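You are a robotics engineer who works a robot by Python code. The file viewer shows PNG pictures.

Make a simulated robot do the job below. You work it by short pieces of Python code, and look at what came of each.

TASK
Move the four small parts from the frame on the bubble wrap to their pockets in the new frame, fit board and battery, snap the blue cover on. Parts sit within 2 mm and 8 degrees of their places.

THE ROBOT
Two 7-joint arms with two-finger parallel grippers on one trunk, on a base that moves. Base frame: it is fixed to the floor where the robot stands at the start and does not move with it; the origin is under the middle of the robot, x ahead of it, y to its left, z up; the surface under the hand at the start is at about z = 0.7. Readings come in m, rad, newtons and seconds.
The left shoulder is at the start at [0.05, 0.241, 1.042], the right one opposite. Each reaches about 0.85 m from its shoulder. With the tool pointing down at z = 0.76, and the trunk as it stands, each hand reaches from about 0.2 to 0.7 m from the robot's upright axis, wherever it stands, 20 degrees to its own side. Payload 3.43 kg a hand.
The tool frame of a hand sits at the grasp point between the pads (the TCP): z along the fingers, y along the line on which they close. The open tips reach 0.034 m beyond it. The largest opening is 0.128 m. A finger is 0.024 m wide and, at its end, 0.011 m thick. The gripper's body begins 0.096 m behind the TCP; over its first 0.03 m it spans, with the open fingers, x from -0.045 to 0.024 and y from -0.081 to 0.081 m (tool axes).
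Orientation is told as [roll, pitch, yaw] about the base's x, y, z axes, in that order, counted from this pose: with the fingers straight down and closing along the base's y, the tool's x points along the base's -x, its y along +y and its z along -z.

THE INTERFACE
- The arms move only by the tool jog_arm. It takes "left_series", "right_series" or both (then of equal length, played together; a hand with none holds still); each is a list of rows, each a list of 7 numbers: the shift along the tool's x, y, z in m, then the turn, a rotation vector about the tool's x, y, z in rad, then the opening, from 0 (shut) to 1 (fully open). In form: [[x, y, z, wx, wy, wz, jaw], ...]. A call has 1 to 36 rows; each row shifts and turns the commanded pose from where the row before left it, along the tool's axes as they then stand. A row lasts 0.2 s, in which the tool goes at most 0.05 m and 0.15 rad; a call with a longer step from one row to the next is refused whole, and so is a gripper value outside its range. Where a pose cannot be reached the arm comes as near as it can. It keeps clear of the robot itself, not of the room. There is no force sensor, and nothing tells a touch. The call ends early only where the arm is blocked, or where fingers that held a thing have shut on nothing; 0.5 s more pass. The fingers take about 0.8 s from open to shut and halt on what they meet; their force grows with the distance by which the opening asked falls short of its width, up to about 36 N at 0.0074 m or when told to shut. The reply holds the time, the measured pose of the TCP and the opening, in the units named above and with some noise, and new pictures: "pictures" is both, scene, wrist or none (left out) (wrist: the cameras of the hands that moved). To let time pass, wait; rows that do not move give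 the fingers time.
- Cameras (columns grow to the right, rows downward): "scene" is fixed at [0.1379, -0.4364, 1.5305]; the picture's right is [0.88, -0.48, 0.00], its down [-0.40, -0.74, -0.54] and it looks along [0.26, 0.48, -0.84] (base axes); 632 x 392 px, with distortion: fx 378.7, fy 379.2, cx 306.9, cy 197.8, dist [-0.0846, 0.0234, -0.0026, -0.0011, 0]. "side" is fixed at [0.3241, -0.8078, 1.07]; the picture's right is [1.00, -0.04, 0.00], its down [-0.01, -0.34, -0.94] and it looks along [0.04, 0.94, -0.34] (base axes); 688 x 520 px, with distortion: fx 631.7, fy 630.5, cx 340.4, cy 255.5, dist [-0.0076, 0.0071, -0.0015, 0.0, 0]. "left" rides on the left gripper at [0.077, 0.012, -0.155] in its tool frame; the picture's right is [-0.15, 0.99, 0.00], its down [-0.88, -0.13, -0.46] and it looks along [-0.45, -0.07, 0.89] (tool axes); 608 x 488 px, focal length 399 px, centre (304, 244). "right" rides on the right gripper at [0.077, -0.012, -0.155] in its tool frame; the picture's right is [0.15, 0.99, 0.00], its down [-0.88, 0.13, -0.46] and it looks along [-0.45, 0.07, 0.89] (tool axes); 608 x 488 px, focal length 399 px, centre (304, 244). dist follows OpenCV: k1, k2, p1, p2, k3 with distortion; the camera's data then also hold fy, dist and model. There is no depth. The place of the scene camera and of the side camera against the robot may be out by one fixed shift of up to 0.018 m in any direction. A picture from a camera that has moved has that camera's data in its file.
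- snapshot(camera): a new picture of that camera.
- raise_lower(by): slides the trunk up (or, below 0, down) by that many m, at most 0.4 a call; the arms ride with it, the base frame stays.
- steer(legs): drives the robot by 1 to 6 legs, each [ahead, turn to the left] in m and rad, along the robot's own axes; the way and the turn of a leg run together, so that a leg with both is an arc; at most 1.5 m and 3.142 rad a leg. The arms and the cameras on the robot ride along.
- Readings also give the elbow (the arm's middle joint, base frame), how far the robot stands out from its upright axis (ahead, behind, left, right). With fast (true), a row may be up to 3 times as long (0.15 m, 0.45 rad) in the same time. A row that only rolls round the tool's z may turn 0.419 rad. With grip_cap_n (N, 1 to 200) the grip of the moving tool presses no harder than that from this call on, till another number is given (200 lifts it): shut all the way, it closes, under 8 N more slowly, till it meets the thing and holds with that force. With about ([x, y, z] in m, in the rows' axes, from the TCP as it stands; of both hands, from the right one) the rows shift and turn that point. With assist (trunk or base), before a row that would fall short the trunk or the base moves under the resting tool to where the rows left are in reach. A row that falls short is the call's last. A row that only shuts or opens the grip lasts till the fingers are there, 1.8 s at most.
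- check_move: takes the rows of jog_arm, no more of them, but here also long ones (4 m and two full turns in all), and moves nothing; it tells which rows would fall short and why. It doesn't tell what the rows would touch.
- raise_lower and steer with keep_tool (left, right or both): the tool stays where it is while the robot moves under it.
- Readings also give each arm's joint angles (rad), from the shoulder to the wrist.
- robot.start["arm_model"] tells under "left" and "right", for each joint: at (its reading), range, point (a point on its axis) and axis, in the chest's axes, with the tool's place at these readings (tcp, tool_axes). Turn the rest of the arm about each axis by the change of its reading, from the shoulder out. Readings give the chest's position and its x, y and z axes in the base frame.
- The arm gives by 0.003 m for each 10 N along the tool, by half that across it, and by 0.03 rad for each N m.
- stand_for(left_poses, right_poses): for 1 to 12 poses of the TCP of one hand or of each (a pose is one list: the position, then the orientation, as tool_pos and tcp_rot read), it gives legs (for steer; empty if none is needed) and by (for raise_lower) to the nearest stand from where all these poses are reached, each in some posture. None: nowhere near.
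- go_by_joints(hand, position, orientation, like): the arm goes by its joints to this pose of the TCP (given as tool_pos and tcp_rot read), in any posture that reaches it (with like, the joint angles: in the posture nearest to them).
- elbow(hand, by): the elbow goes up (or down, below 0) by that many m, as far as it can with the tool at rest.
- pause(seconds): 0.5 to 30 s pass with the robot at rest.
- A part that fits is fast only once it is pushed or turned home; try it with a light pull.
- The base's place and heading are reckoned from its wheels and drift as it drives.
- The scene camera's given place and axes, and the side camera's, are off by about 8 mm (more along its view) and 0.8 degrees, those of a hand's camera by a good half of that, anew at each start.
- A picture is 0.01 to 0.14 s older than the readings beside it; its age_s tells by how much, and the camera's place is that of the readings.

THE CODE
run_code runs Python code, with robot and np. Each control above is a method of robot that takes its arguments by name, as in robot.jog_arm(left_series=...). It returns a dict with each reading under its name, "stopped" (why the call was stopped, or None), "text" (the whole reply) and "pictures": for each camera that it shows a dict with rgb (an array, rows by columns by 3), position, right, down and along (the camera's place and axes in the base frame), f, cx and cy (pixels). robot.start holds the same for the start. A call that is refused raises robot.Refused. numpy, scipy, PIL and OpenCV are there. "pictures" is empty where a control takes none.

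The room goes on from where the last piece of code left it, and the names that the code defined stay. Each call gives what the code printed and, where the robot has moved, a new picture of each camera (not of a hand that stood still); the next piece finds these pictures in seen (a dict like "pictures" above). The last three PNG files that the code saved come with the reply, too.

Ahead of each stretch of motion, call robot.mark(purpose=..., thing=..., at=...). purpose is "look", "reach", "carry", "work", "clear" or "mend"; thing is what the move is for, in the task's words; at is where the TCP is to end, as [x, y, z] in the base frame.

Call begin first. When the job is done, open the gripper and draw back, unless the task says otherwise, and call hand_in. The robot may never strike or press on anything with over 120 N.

Request:
begin()

```text
The code runs in /workdir/runs/start0.
time: 0.0
left_tool_pos: [0.4107, 0.313, 0.9762]
left_tcp_rot: [0.0, 0.0, 0.001]
left_finger_gap: 0.1279
left_joint angles: [1.763, 1.049, -1.253, 1.822, 1.803, -2.011, 0.841]
left_elbow: [0.2169, 0.4994, 1.0802]
right_tool_pos: [0.435, -0.0668, 1.0054]
right_tcp_rot: [0.001, 0.001, 0.0]
right_finger_gap: 0.1281
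right_joint angles: [1.813, 0.337, -1.25, 1.534, -1.337, 1.97, -1.859]
right_elbow: [0.3387, -0.3262, 1.119]
trunk travel left (down, up): [-0.213, 0.188]
robot x, y, heading: [0.0014, -0.0003, -0.004]
stands out: [0.48, 0.28, 0.569, 0.393]
chest position: [0.0008, -0.0002, 1.0417]
chest axes: [[1.0, 0.0, 0.0], [0.0, 1.0, 0.0], [0.0, 0.0, 1.0]]
at 0 s; pictures: scene, right, left, side
```

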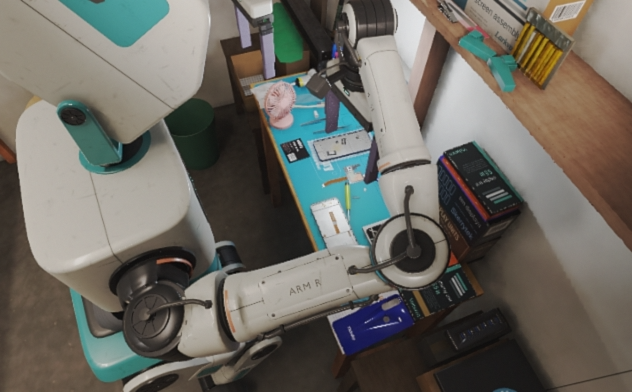

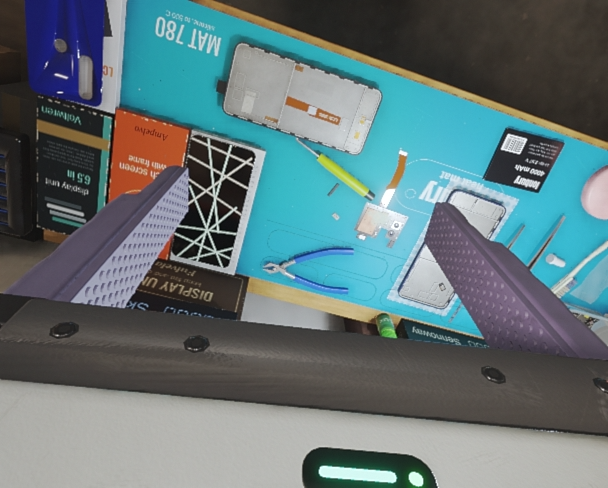

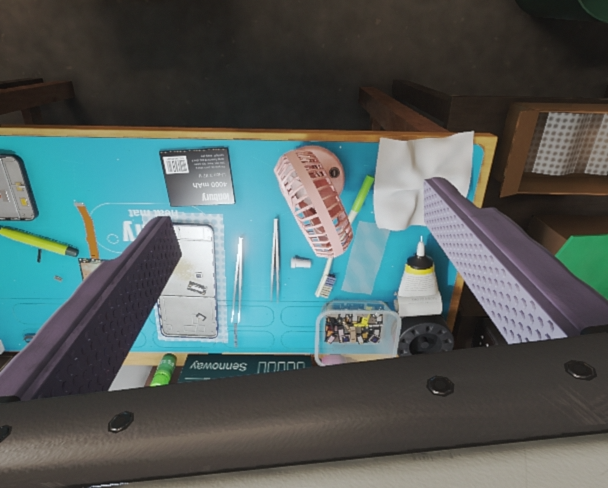

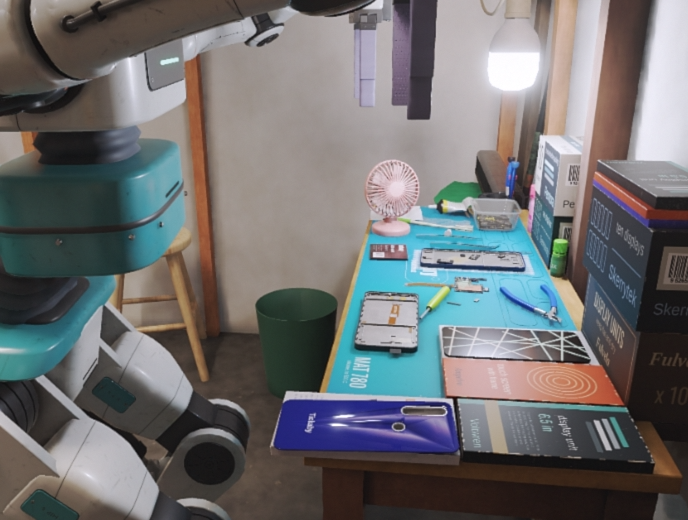

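```python
import cv2, os, json
from PIL import Image
print(os.getcwd())
st=robot.start
print(st.keys())
for k,p in st['pictures'].items():
    print(k,{a:(b if a!='rgb' else b.shape) for a,b in p.items()})
print(st['arm_model'])
def save(rgb,name,box=None,s=3):
    im=Image.fromarray(rgb)
    if box is not None: im=im.crop(box)
    im=im.resize((int(im.width*s),int(im.height*s)),Image.BICUBIC)
    im.save(name)
P0=st['pictures']
save(P0['right']['rgb'],'a.png',(200,20,600,330),4)
save(P0['left']['rgb'],'b.png',(0,120,320,370),4)
save(P0['side']['rgb'],'c.png',(260,200,688,490),4)
```

```text
/workdir/runs/start0
dict_keys(['stopped', 'text', 'time', 'left_tool_pos', 'left_tcp_rot', 'left_finger_gap', 'left_joint angles', 'left_elbow', 'right_tool_pos', 'right_tcp_rot', 'right_finger_gap', 'right_joint angles', 'right_elbow', 'trunk travel left (down, up)', 'robot x, y, heading', 'stands out', 'chest position', 'chest axes', 'pictures', 'arm_model'])
scene {'position': array([ 0.1379, -0.4364,  1.5305]), 'right': array([ 0.8771, -0.4803,  0.    ]), 'down': array([-0.4029, -0.7356, -0.5446]), 'along': array([ 0.2616,  0.4777, -0.8387]), 'f': 378.7, 'cx': 306.9, 'cy': 197.8, 'fy': 379.2, 'dist': array([-0.0846,  0.0234, -0.0026, -0.0011,  0.    ]), 'model': 'radial', 'age_s': 0.047, 'rgb': (392, 632, 3)}
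right {'position': array([ 0.3582, -0.0801,  1.1613]), 'right': array([-0.1459,  0.9893, -0.    ]), 'down': array([0.8807, 0.1299, 0.4555]), 'along': array([ 0.4506,  0.0664, -0.8903]), 'f': 399.0, 'cx': 304.0, 'cy': 244.0, 'age_s': 0.034, 'rgb': (488, 608, 3)}
left {'position': array([0.3339, 0.3244, 1.1313]), 'right': array([ 1.466e-01,  9.892e-01, -4.000e-04]), 'down': array([ 0.8805, -0.1303,  0.4556]), 'along': array([ 0.4507, -0.0671, -0.8902]), 'f': 399.0, 'cx': 304.0, 'cy': 244.0, 'age_s': 0.019, 'rgb': (488, 608, 3)}
side {'position': array([ 0.3241, -0.8078,  1.07  ]), 'right': array([ 0.9992, -0.0393,  0.    ]), 'down': array([-0.0133, -0.3372, -0.9413]), 'along': array([ 0.037 ,  0.9406, -0.3375]), 'f': 631.7, 'cx': 340.4, 'cy': 255.5, 'fy': 630.5, 'dist': array([-0.0076,  0.0071, -0.0015,  0.    ,  0.    ]), 'model': 'radial', 'age_s': 0.041, 'rgb': (520, 688, 3)}
{'left': {'at': [1.76261, 1.04912, -1.2535, 1.8216, 1.80258, -2.0101, 0.84073], 'range': [[-1.15192, 2.96706], [-0.40143, 2.56563], [-2.56563, 2.56563], [0.03491, 2.51327], [-2.86234, 2.86234], [-2.00713, 2.00713], [-3.00197, 3.00197]], 'point': [[0.05, 0.1768, 0.0], [0.05, 0.2412, 0.0], [0.0955, 0.3218, 0.0088], [0.2166, 0.5005, 0.0387], [0.2878, 0.4502, 0.0837], [0.4111, 0.3127, 0.1704], [0.4111, 0.3127, 0.1154]], 'axis': [[0.0, -1.0, 0.0], [-0.1906, 0.0, 0.9817], [-0.4892, -0.867, -0.095], [0.4466, -0.1555, -0.8811], [-0.6043, 0.6738, -0.4252], [-0.7448, -0.6673, 0.0009], [0.0007, 0.0006, 1.0]], 'slides': [False, False, False, False, False, False, False], 'tcp': [0.4109, 0.3126, -0.0656], 'tool_axes': [[-1.0, -0.0006, 0.0007], [-0.0006, 1.0, -0.0006], [-0.0007, -0.0006, -1.0]]}, 'right': {'at': [1.81305, 0.33667, -1.24948, 1.53502, -1.33745, 1.971, -1.85808], 'range': [[-1.15192, 2.96706], [-0.40143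, 2.56563], [-2.56563, 2.56563], [0.03491, 2.51327], [-2.86234, 2.86234], [-2.00713, 2.00713], [-3.00197, 3.00197]], 'point': [[0.05, -0.1767, 0.0], [0.05, -0.2411, 0.0], [0.1352, -0.2719, 0.0211], [0.3386, -0.3257, 0.0778], [0.3819, -0.2481, 0.1195], [0.4351, -0.068, 0.199], [0.4351, -0.0679, 0.144]], 'axis': [[0.0, -1.0, 0.0], [0.2399, 0.0, -0.9708], [0.9163, -0.3304, 0.2264], [-0.3289, -0.2981, 0.8961], [0.2612, 0.8831, 0.3896], [-0.959, 0.2835, 0.0004], [-0.0004, 0.0002, -1.0]], 'slides': [False, False, False, False, False, False, False], 'tcp': [0.435, -0.0679, -0.037], 'tool_axes': [[-1.0, 0.0, 0.0004], [0.0, 1.0, 0.0002], [-0.0004, 0.0002, -1.0]]}}
at 0 s; pictures: a.png, b.png, c.png
```

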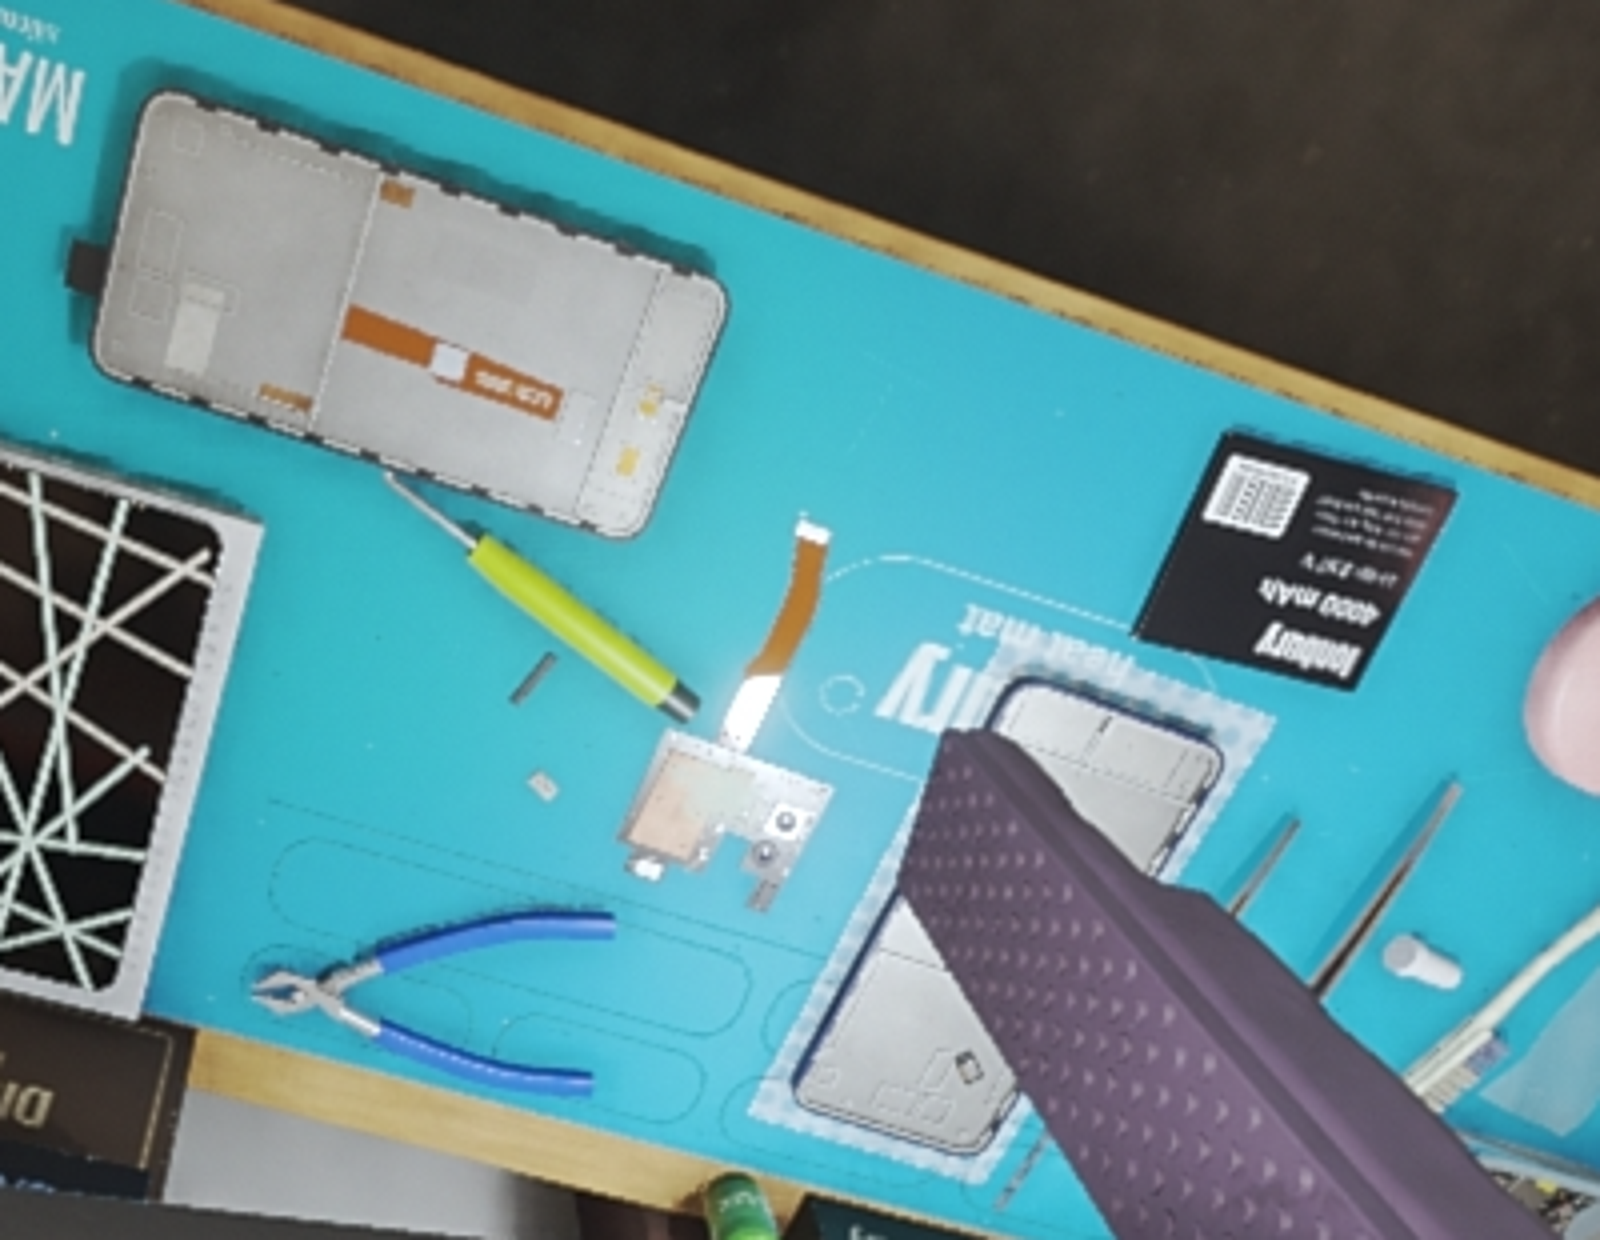

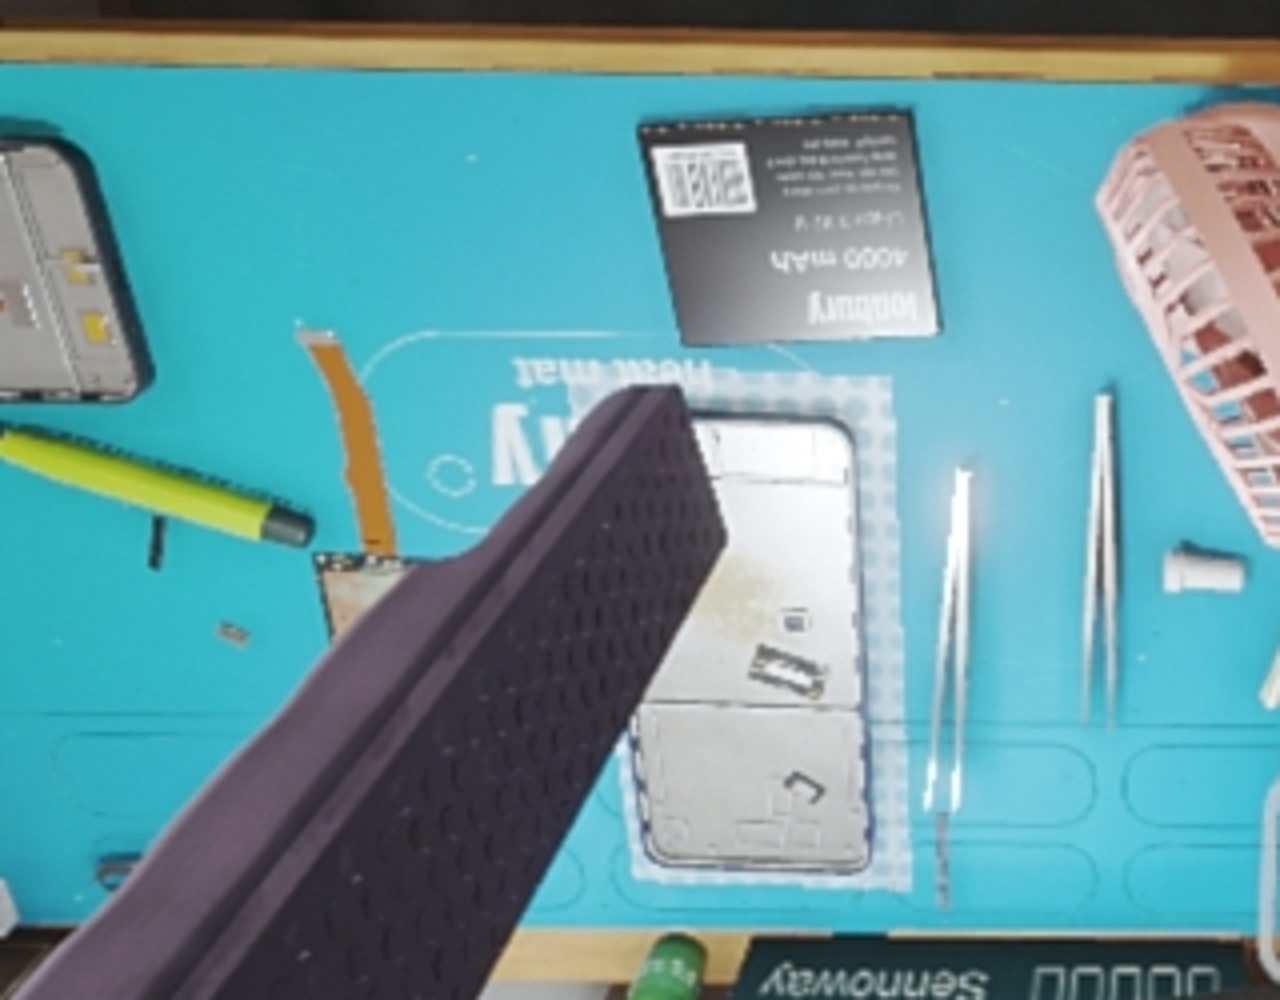

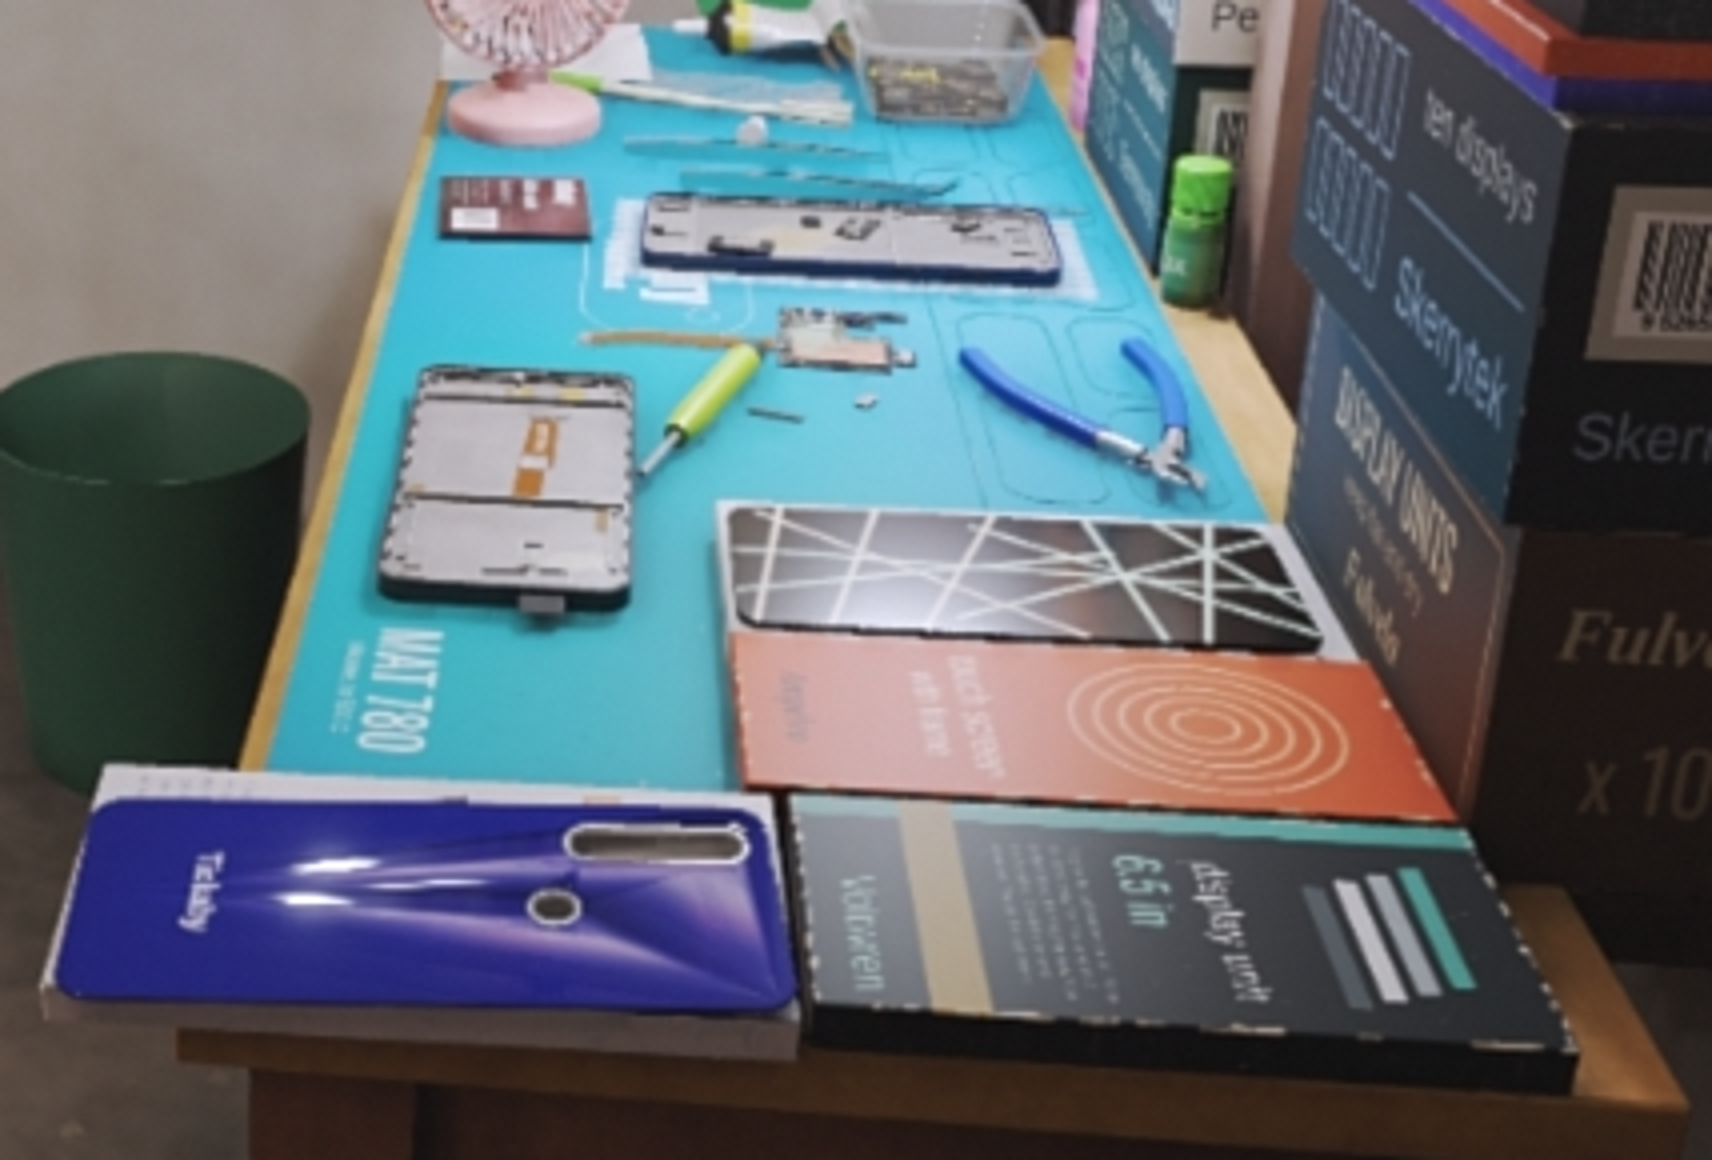

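```python
from scipy.spatial.transform import Rotation as Rot
from scipy.optimize import least_squares
def snap(cam,n=1):
    ims=[];ps=[]
    for i in range(n):
        r=robot.snapshot(camera=cam)
        p=r['pictures'][cam]; ims.append(p['rgb'].astype(np.float32)); ps.append(p)
    q=dict(ps[-1])
    for k in ['position','right','down','along']:
        q[k]=np.mean([p[k] for p in ps],0)
    q['rgbf']=np.mean(ims,0); q['rgb']=np.clip(q['rgbf']+.5,0,255).astype(np.uint8); q['std']=np.std(ims,0).mean()
    q['r']={k:v for k,v in r.items() if k!='pictures'}
    return q
def camR(p): return np.stack([p['right'],p['down'],p['along']],1)
def camK(p): return np.array([[p['f'],0,p['cx']],[0,p.get('fy',p['f']),p['cy']],[0,0,1.]])
def proj(p,X):
    X=np.asarray(X,float); sh=X.shape[:-1]
    c=(X.reshape(-1,3)-p['position'])@camR(p)
    x=c[:,0]/c[:,2]; y=c[:,1]/c[:,2]
    if 'dist' in p:
        k1,k2,p1,p2,k3=p['dist']; r2=x*x+y*y; g=1+k1*r2+k2*r2*r2+k3*r2**3
        x,y=x*g+2*p1*x*y+p2*(r2+2*x*x), y*g+p1*(r2+2*y*y)+2*p2*x*y
    return np.stack([x*p['f']+p['cx'],y*p.get('fy',p['f'])+p['cy']],1).reshape(*sh,2)
def ray(p,uv):
    uv=np.asarray(uv,float).reshape(-1,1,2)
    n=cv2.undistortPoints(uv,camK(p),p.get('dist',np.zeros(5))).reshape(-1,2)
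    d=np.c_[n,np.ones(len(n))]@camR(p).T
    return d/np.linalg.norm(d,axis=1,keepdims=True)
def onz(p,uv,z):
    d=ray(p,uv); t=(z-p['position'][2])/d[:,2]
    return np.squeeze(p['position']+d*t[:,None])
def tri(obs):
    A=np.zeros((3,3));b=np.zeros(3)
    for p,uv in obs:
        d=ray(p,uv)[0]; M=np.eye(3)-np.outer(d,d); A+=M;b+=M@p['position']
    X=np.linalg.solve(A,b)
    return X,[np.round(proj(p,X)-np.array(uv),1) for p,uv in obs]
S0={c:snap(c,8) for c in ['scene','side','left','right']}
print({c:S0[c]['std'] for c in S0})
print(S0['right']['r']['text'])
save(S0['right']['rgb'],'a.png',(210,30,400,170),8)
save(S0['left']['rgb'],'b.png',(140,200,240,350),8)
save(S0['scene']['rgb'],'c.png',(270,110,400,260),8)
```

```text
{'scene': np.float32(0.69067883), 'side': np.float32(0.7032821), 'left': np.float32(4.711066), 'right': np.float32(2.928533)}
taken
at 0 s; pictures: a.png, b.png, c.png
```

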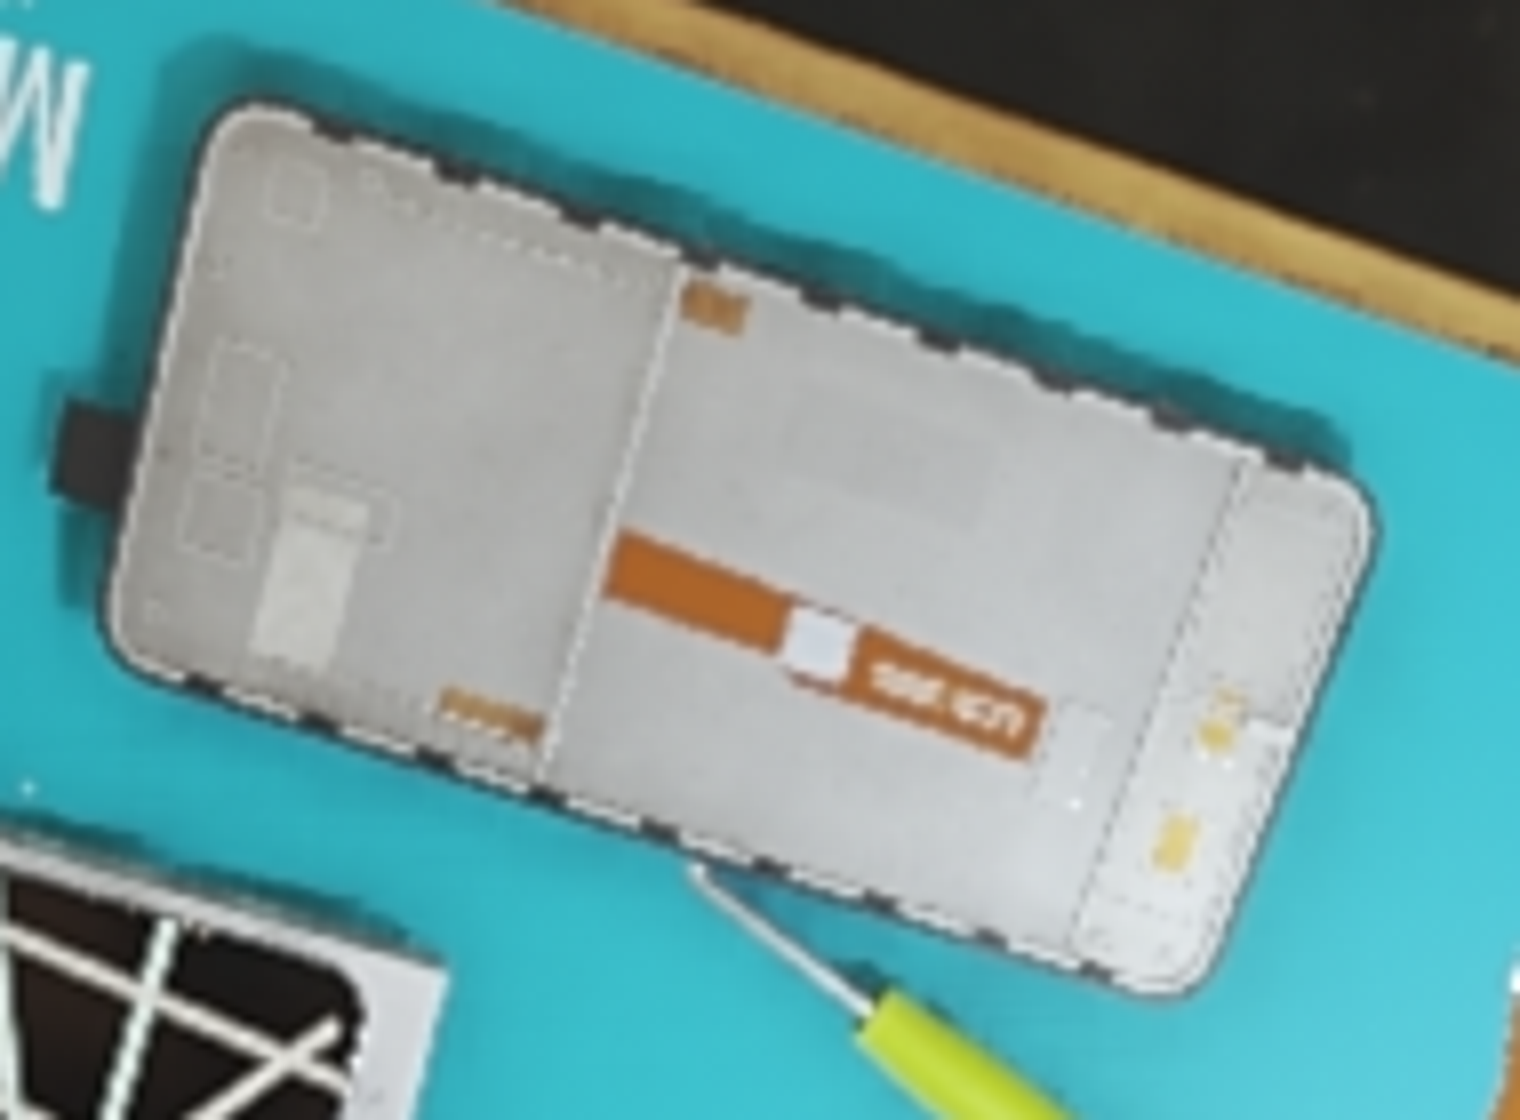

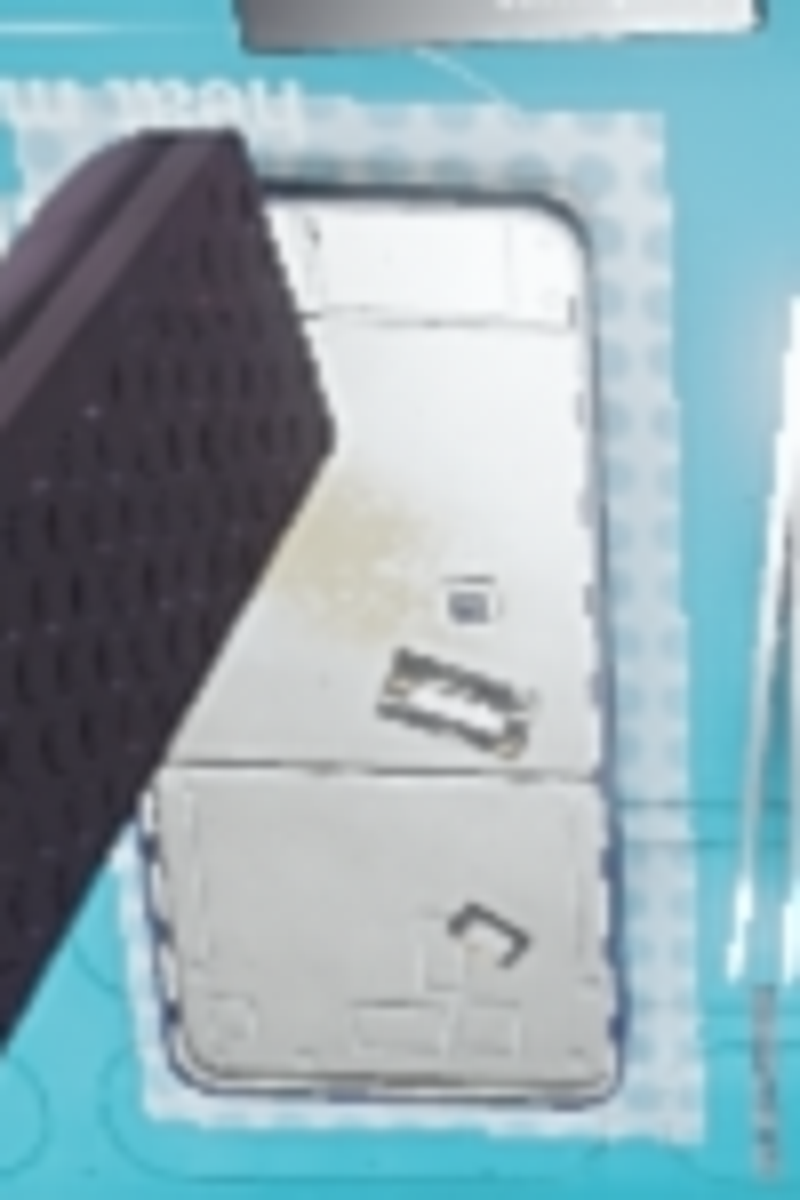

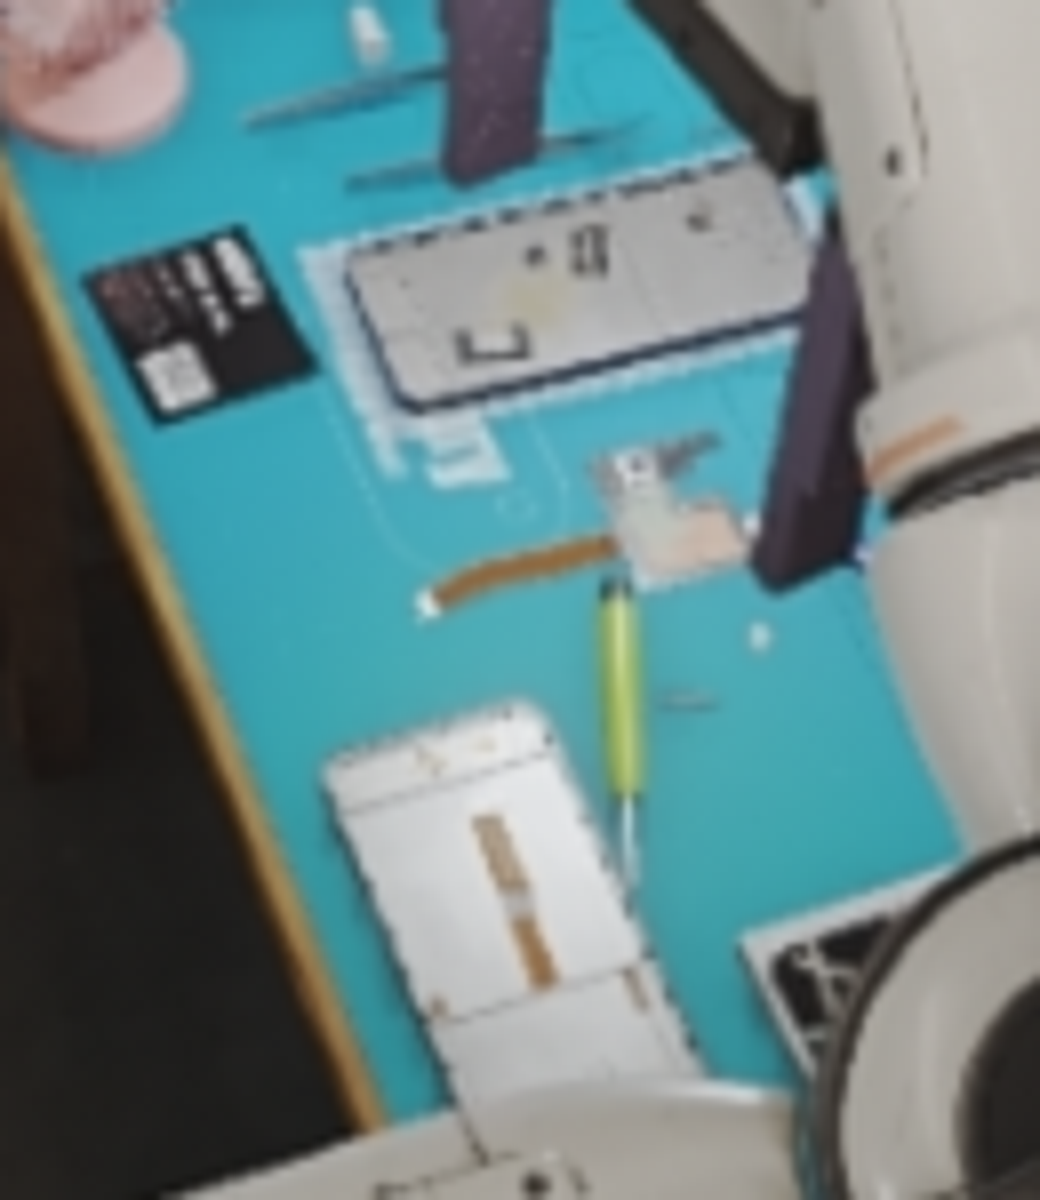

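```python
R_,L_,Sc,Sd=S0['right'],S0['left'],S0['scene'],S0['side']
def z2(uv,box,s): return (box[0]+(uv[0]+.5)/s-.5, box[1]+(uv[1]+.5)/s-.5)
r=lambda *uv:z2(uv,(200,20),4); l=lambda *uv:z2(uv,(0,120),4); sd=lambda *uv:z2(uv,(260,200),4); sc=lambda *uv:z2(uv,(270,110),8)
pts={
'chip':[(R_,r(542,785)),(L_,l(233,633)),(Sd,sd(866,402)),(Sc,sc(760,636))],
'rod':[(R_,r(533,677)),(L_,l(157,542)),(Sd,sd(776,414)),(Sc,sc(688,703))],
'conn':[(R_,r(813,530)),(L_,l(316,335)),(Sd,sd(586,337)),(Sc,sc(427,603))],
'bat1':[(R_,r(1135,635)),(L_,l(682,345)),(Sd,sd(591,234)),(Sc,sc(319,369))],
'bat2':[(R_,r(1354,690)),(L_,l(941,334)),(Sd,sd(586,178)),(Sc,sc(243,222))],
'bat3':[(R_,r(1458,490)),(L_,l(912,110)),(Sd,sd(441,176)),(Sc,sc(82,273))],
'bat4':[(R_,r(1226,433)),(L_,l(638,125)),(Sd,sd(439,233)),(Sc,sc(157,425))],
}
for k,o in pts.items():
    X,e=tri(o); X2,e2=tri(o[:2]); print(k,X.round(4),e,X2.round(4),e2)
def ortho(p,c,w,h,z,res=0.0002,ang=0,interp=cv2.INTER_CUBIC,key='rgbf'):
    # picture: up = +x (rotated by ang), left=+y
    nu=int(round(w/res)); nv=int(round(h/res))
    u=(np.arange(nu)-nu/2+.5)*res; v=(np.arange(nv)-nv/2+.5)*res
    U,V=np.meshgrid(u,v)
    ex=np.array([np.cos(ang),np.sin(ang)]); ey=np.array([-np.sin(ang),np.cos(ang)])
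    X=np.zeros((nv,nu,3)); X[...,:2]=np.array(c[:2])-V[...,None]*ex-U[...,None]*ey; X[...,2]=z
    uv=proj(p,X).astype(np.float32)
    return cv2.remap(p.get(key,p['rgb']).astype(np.float32),uv[...,0],uv[...,1],interp)
def u8(a): return np.clip(a+.5,0,255).astype(np.uint8)
def grid(im,c,res,step=0.05):
    im=u8(im).copy(); nv,nu=im.shape[:2]
    for x in np.arange(-1,1,step):
        v=int(round(nv/2-.5-(x-c[0])/res))
        if 0<=v<nv: cv2.line(im,(0,v),(nu,v),(255,0,0),1); cv2.putText(im,'%.2f'%x,(2,v-2),0,.5,(255,255,0),1)
    for y in np.arange(-1,1,step):
        u=int(round(nu/2-.5-(y-c[1])/res))
        if 0<=u<nu: cv2.line(im,(u,0),(u,nv),(255,0,0),1); cv2.putText(im,'%.2f'%y,(u+2,14),0,.5,(255,255,0),1)
    return im
c=(0.5,0.0)
Image.fromarray(grid(ortho(R_,c,0.9,0.5,0.705,0.0006),c,0.0006)).save('a.png')
Image.fromarray(grid(ortho(Sc,c,0.9,0.5,0.705,0.0006),c,0.0006)).save('b.png')
Image.fromarray(grid(ortho(L_,c,0.9,0.5,0.705,0.0006),c,0.0006)).save('c.png')
```

```text
chip [ 0.543  -0.0148  0.7134] [array([-0.3,  1.2]), array([-2.5, -2.9]), array([-0.3,  2.4]), array([ 0.5, -2.1])] [ 0.5451 -0.0142  0.7118] [array([-0.1,  2.3]), array([-0.6, -2.3])]
rod [ 0.5093 -0.0243  0.713 ] [array([-0.8,  1. ]), array([-2.9, -3.3]), array([-0.5,  2.9]), array([ 0.7, -2.6])] [ 0.5114 -0.0231  0.712 ] [array([-0.2,  2.5]), array([-0.7, -2.4])]
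conn [0.4543 0.0483 0.7129] [array([1.1, 0.8]), array([-3.4, -3. ]), array([-0.3,  2.6]), array([ 0.9, -1.8])] [0.4569 0.0483 0.709 ] [array([-0.3,  2.2]), array([-0.7, -2.1])]
bat1 [0.4703 0.1496 0.7158] [array([2.6, 1.4]), array([-3.7, -3.7]), array([-0.2,  2.7]), array([ 1.1, -1.7])] [0.4739 0.1499 0.7096] [array([-0.4,  2.7]), array([-0.8, -2.8])]
bat2 [0.4781 0.2213 0.7153] [array([3.6, 2.4]), array([-3.7, -3.5]), array([-0.2,  2.6]), array([ 0.8, -1.2])] [0.4818 0.2224 0.7071] [array([-0.4,  3. ]), array([-0.8, -3.1])]
bat3 [0.4167 0.2273 0.7146] [array([5.2, 1.3]), array([-4.2, -3.4]), array([0.4, 2.8]), array([ 0.9, -1. ])] [0.4202 0.2284 0.7043] [array([-0.6,  2.4]), array([-0.7, -2.5])]
bat4 [0.4101 0.1554 0.7144] [array([ 3.8, -0.1]), array([-4.3, -3.4]), array([0.5, 3. ]), array([ 1.1, -1.6])] [0.4137 0.1557 0.7067] [array([-0.4,  1.8]), array([-0.6, -1.8])]
at 0 s; pictures: a.png, b.png, c.png
```

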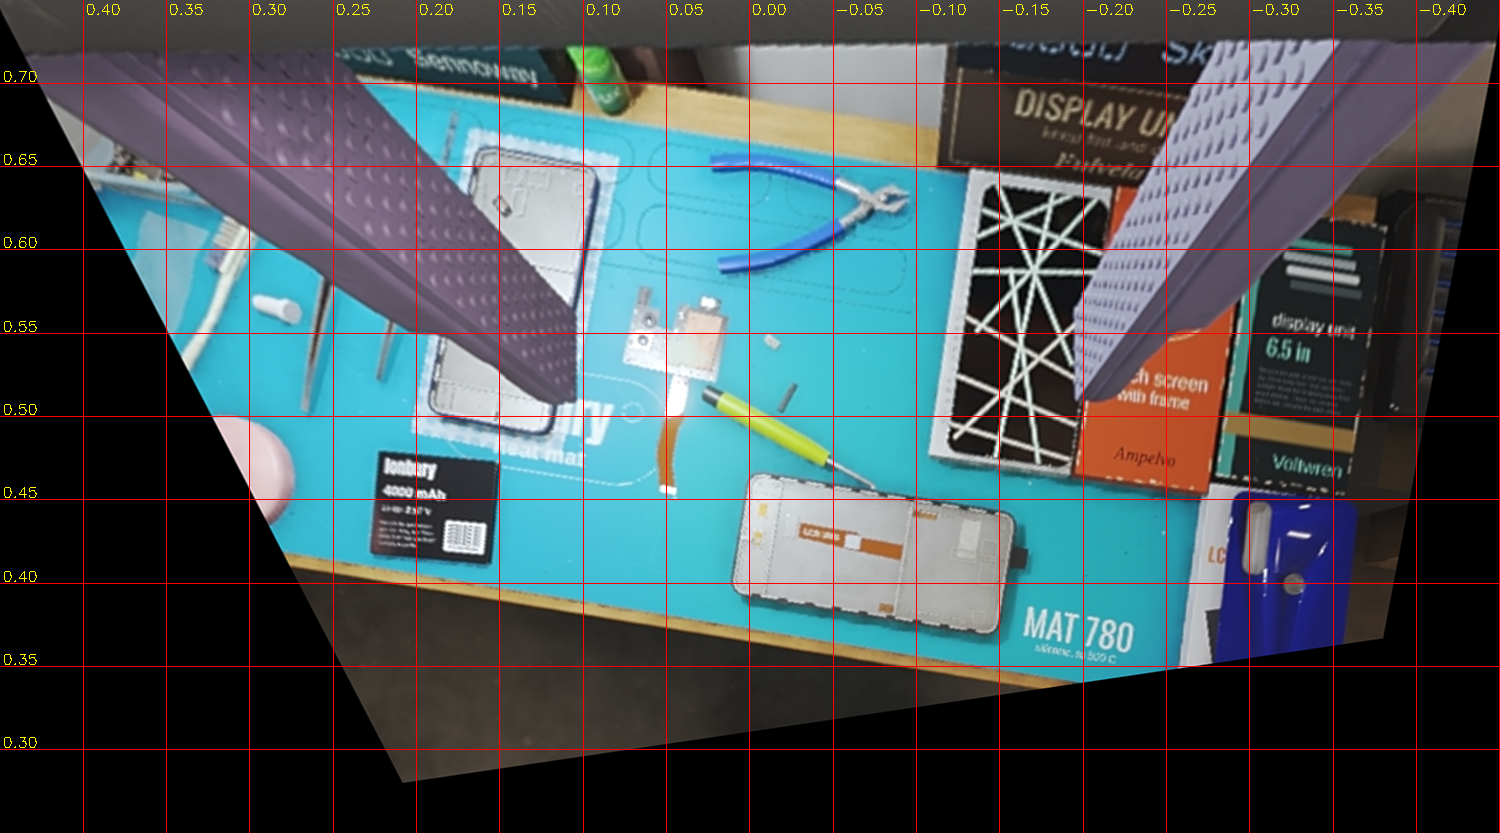

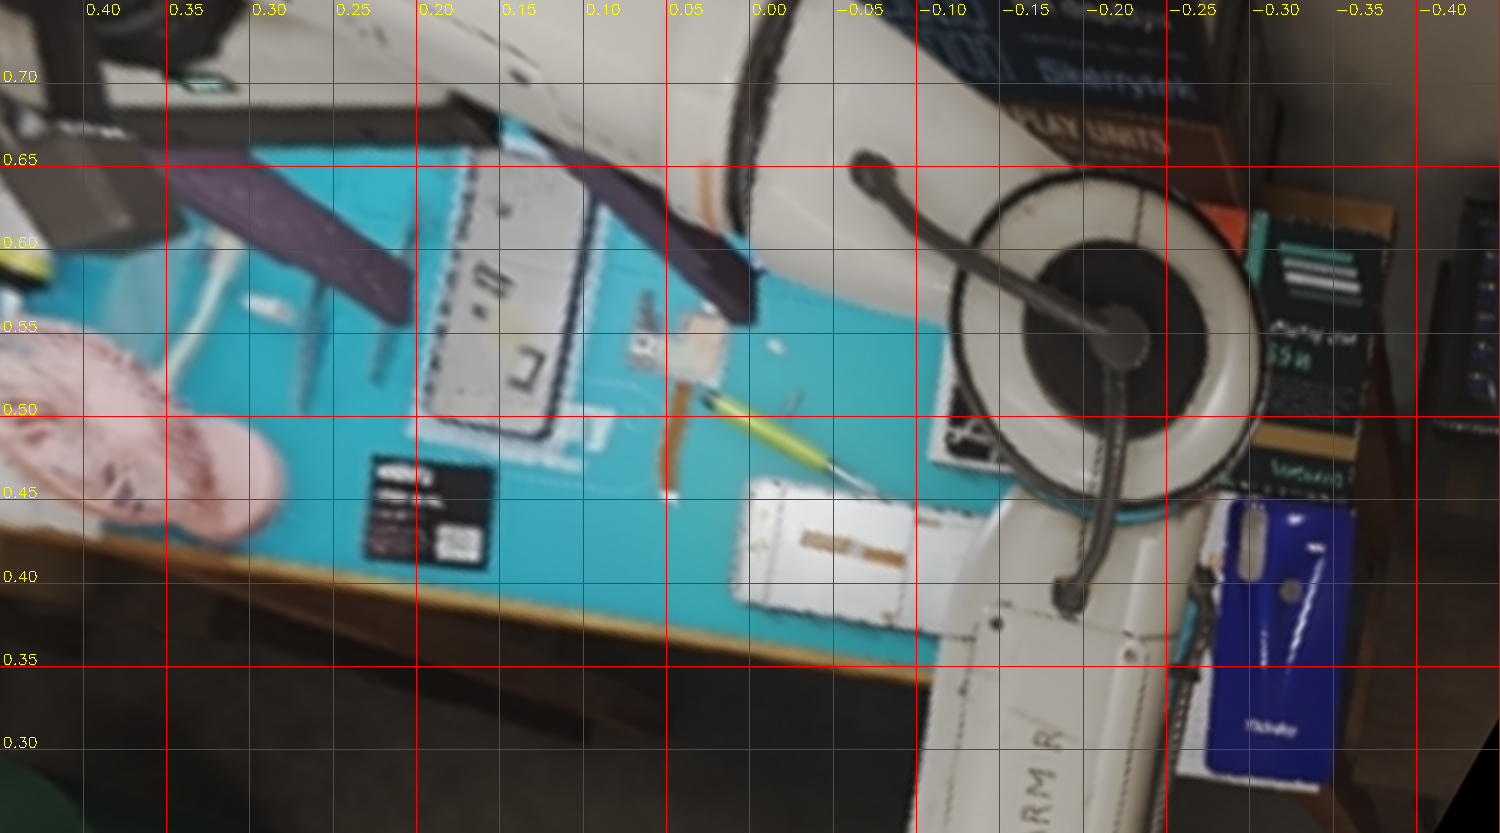

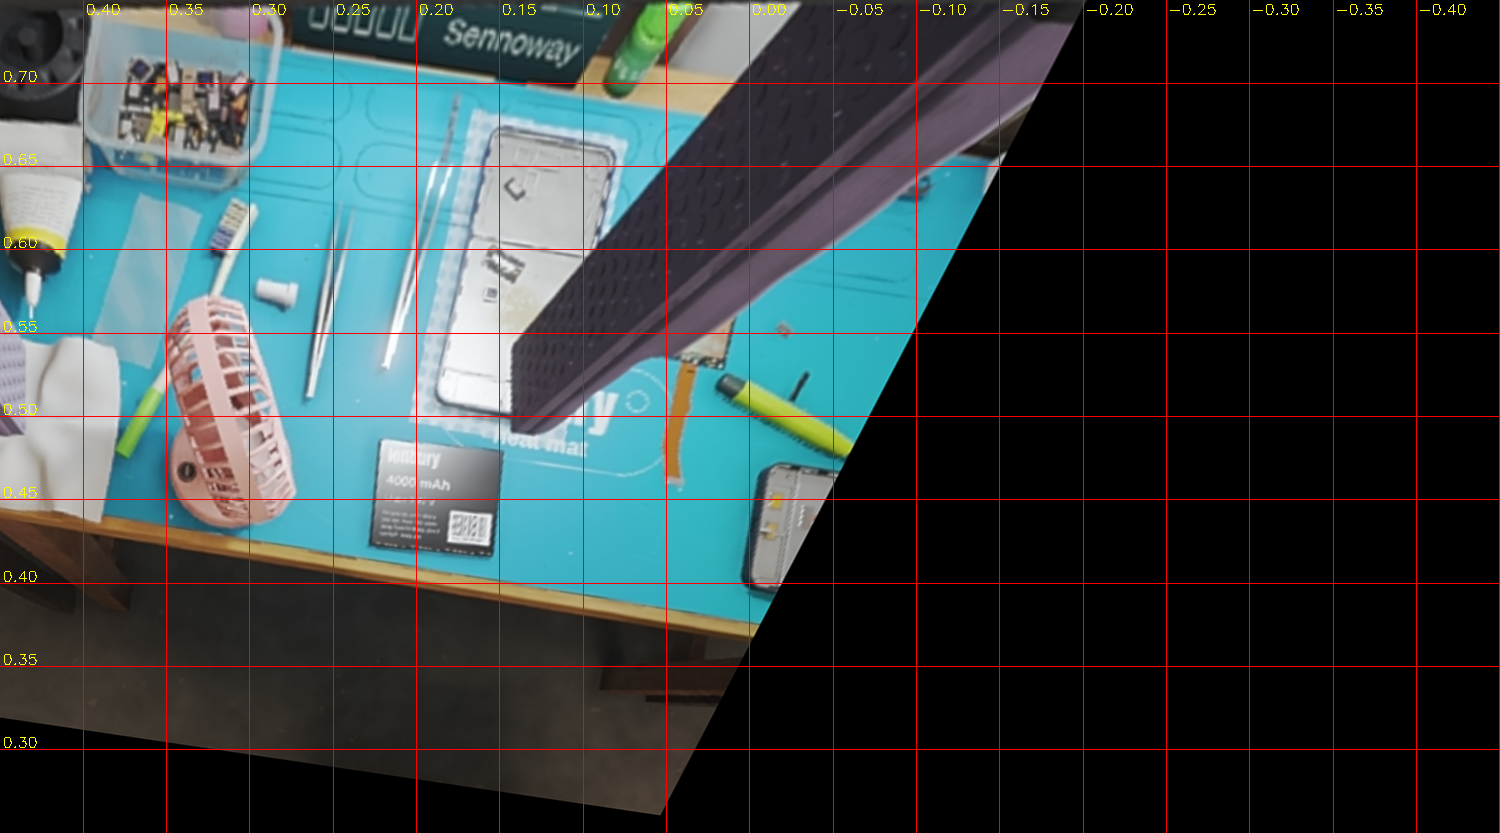

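```python
save(Sc['rgb'],'a.png',(220,0,520,200),5)
save(Sd['rgb'],'b.png',(300,0,688,300),4)
save(L_['rgb'],'c.png',None,2)
```

```text
at 0 s; pictures: a.png, b.png, c.png
```

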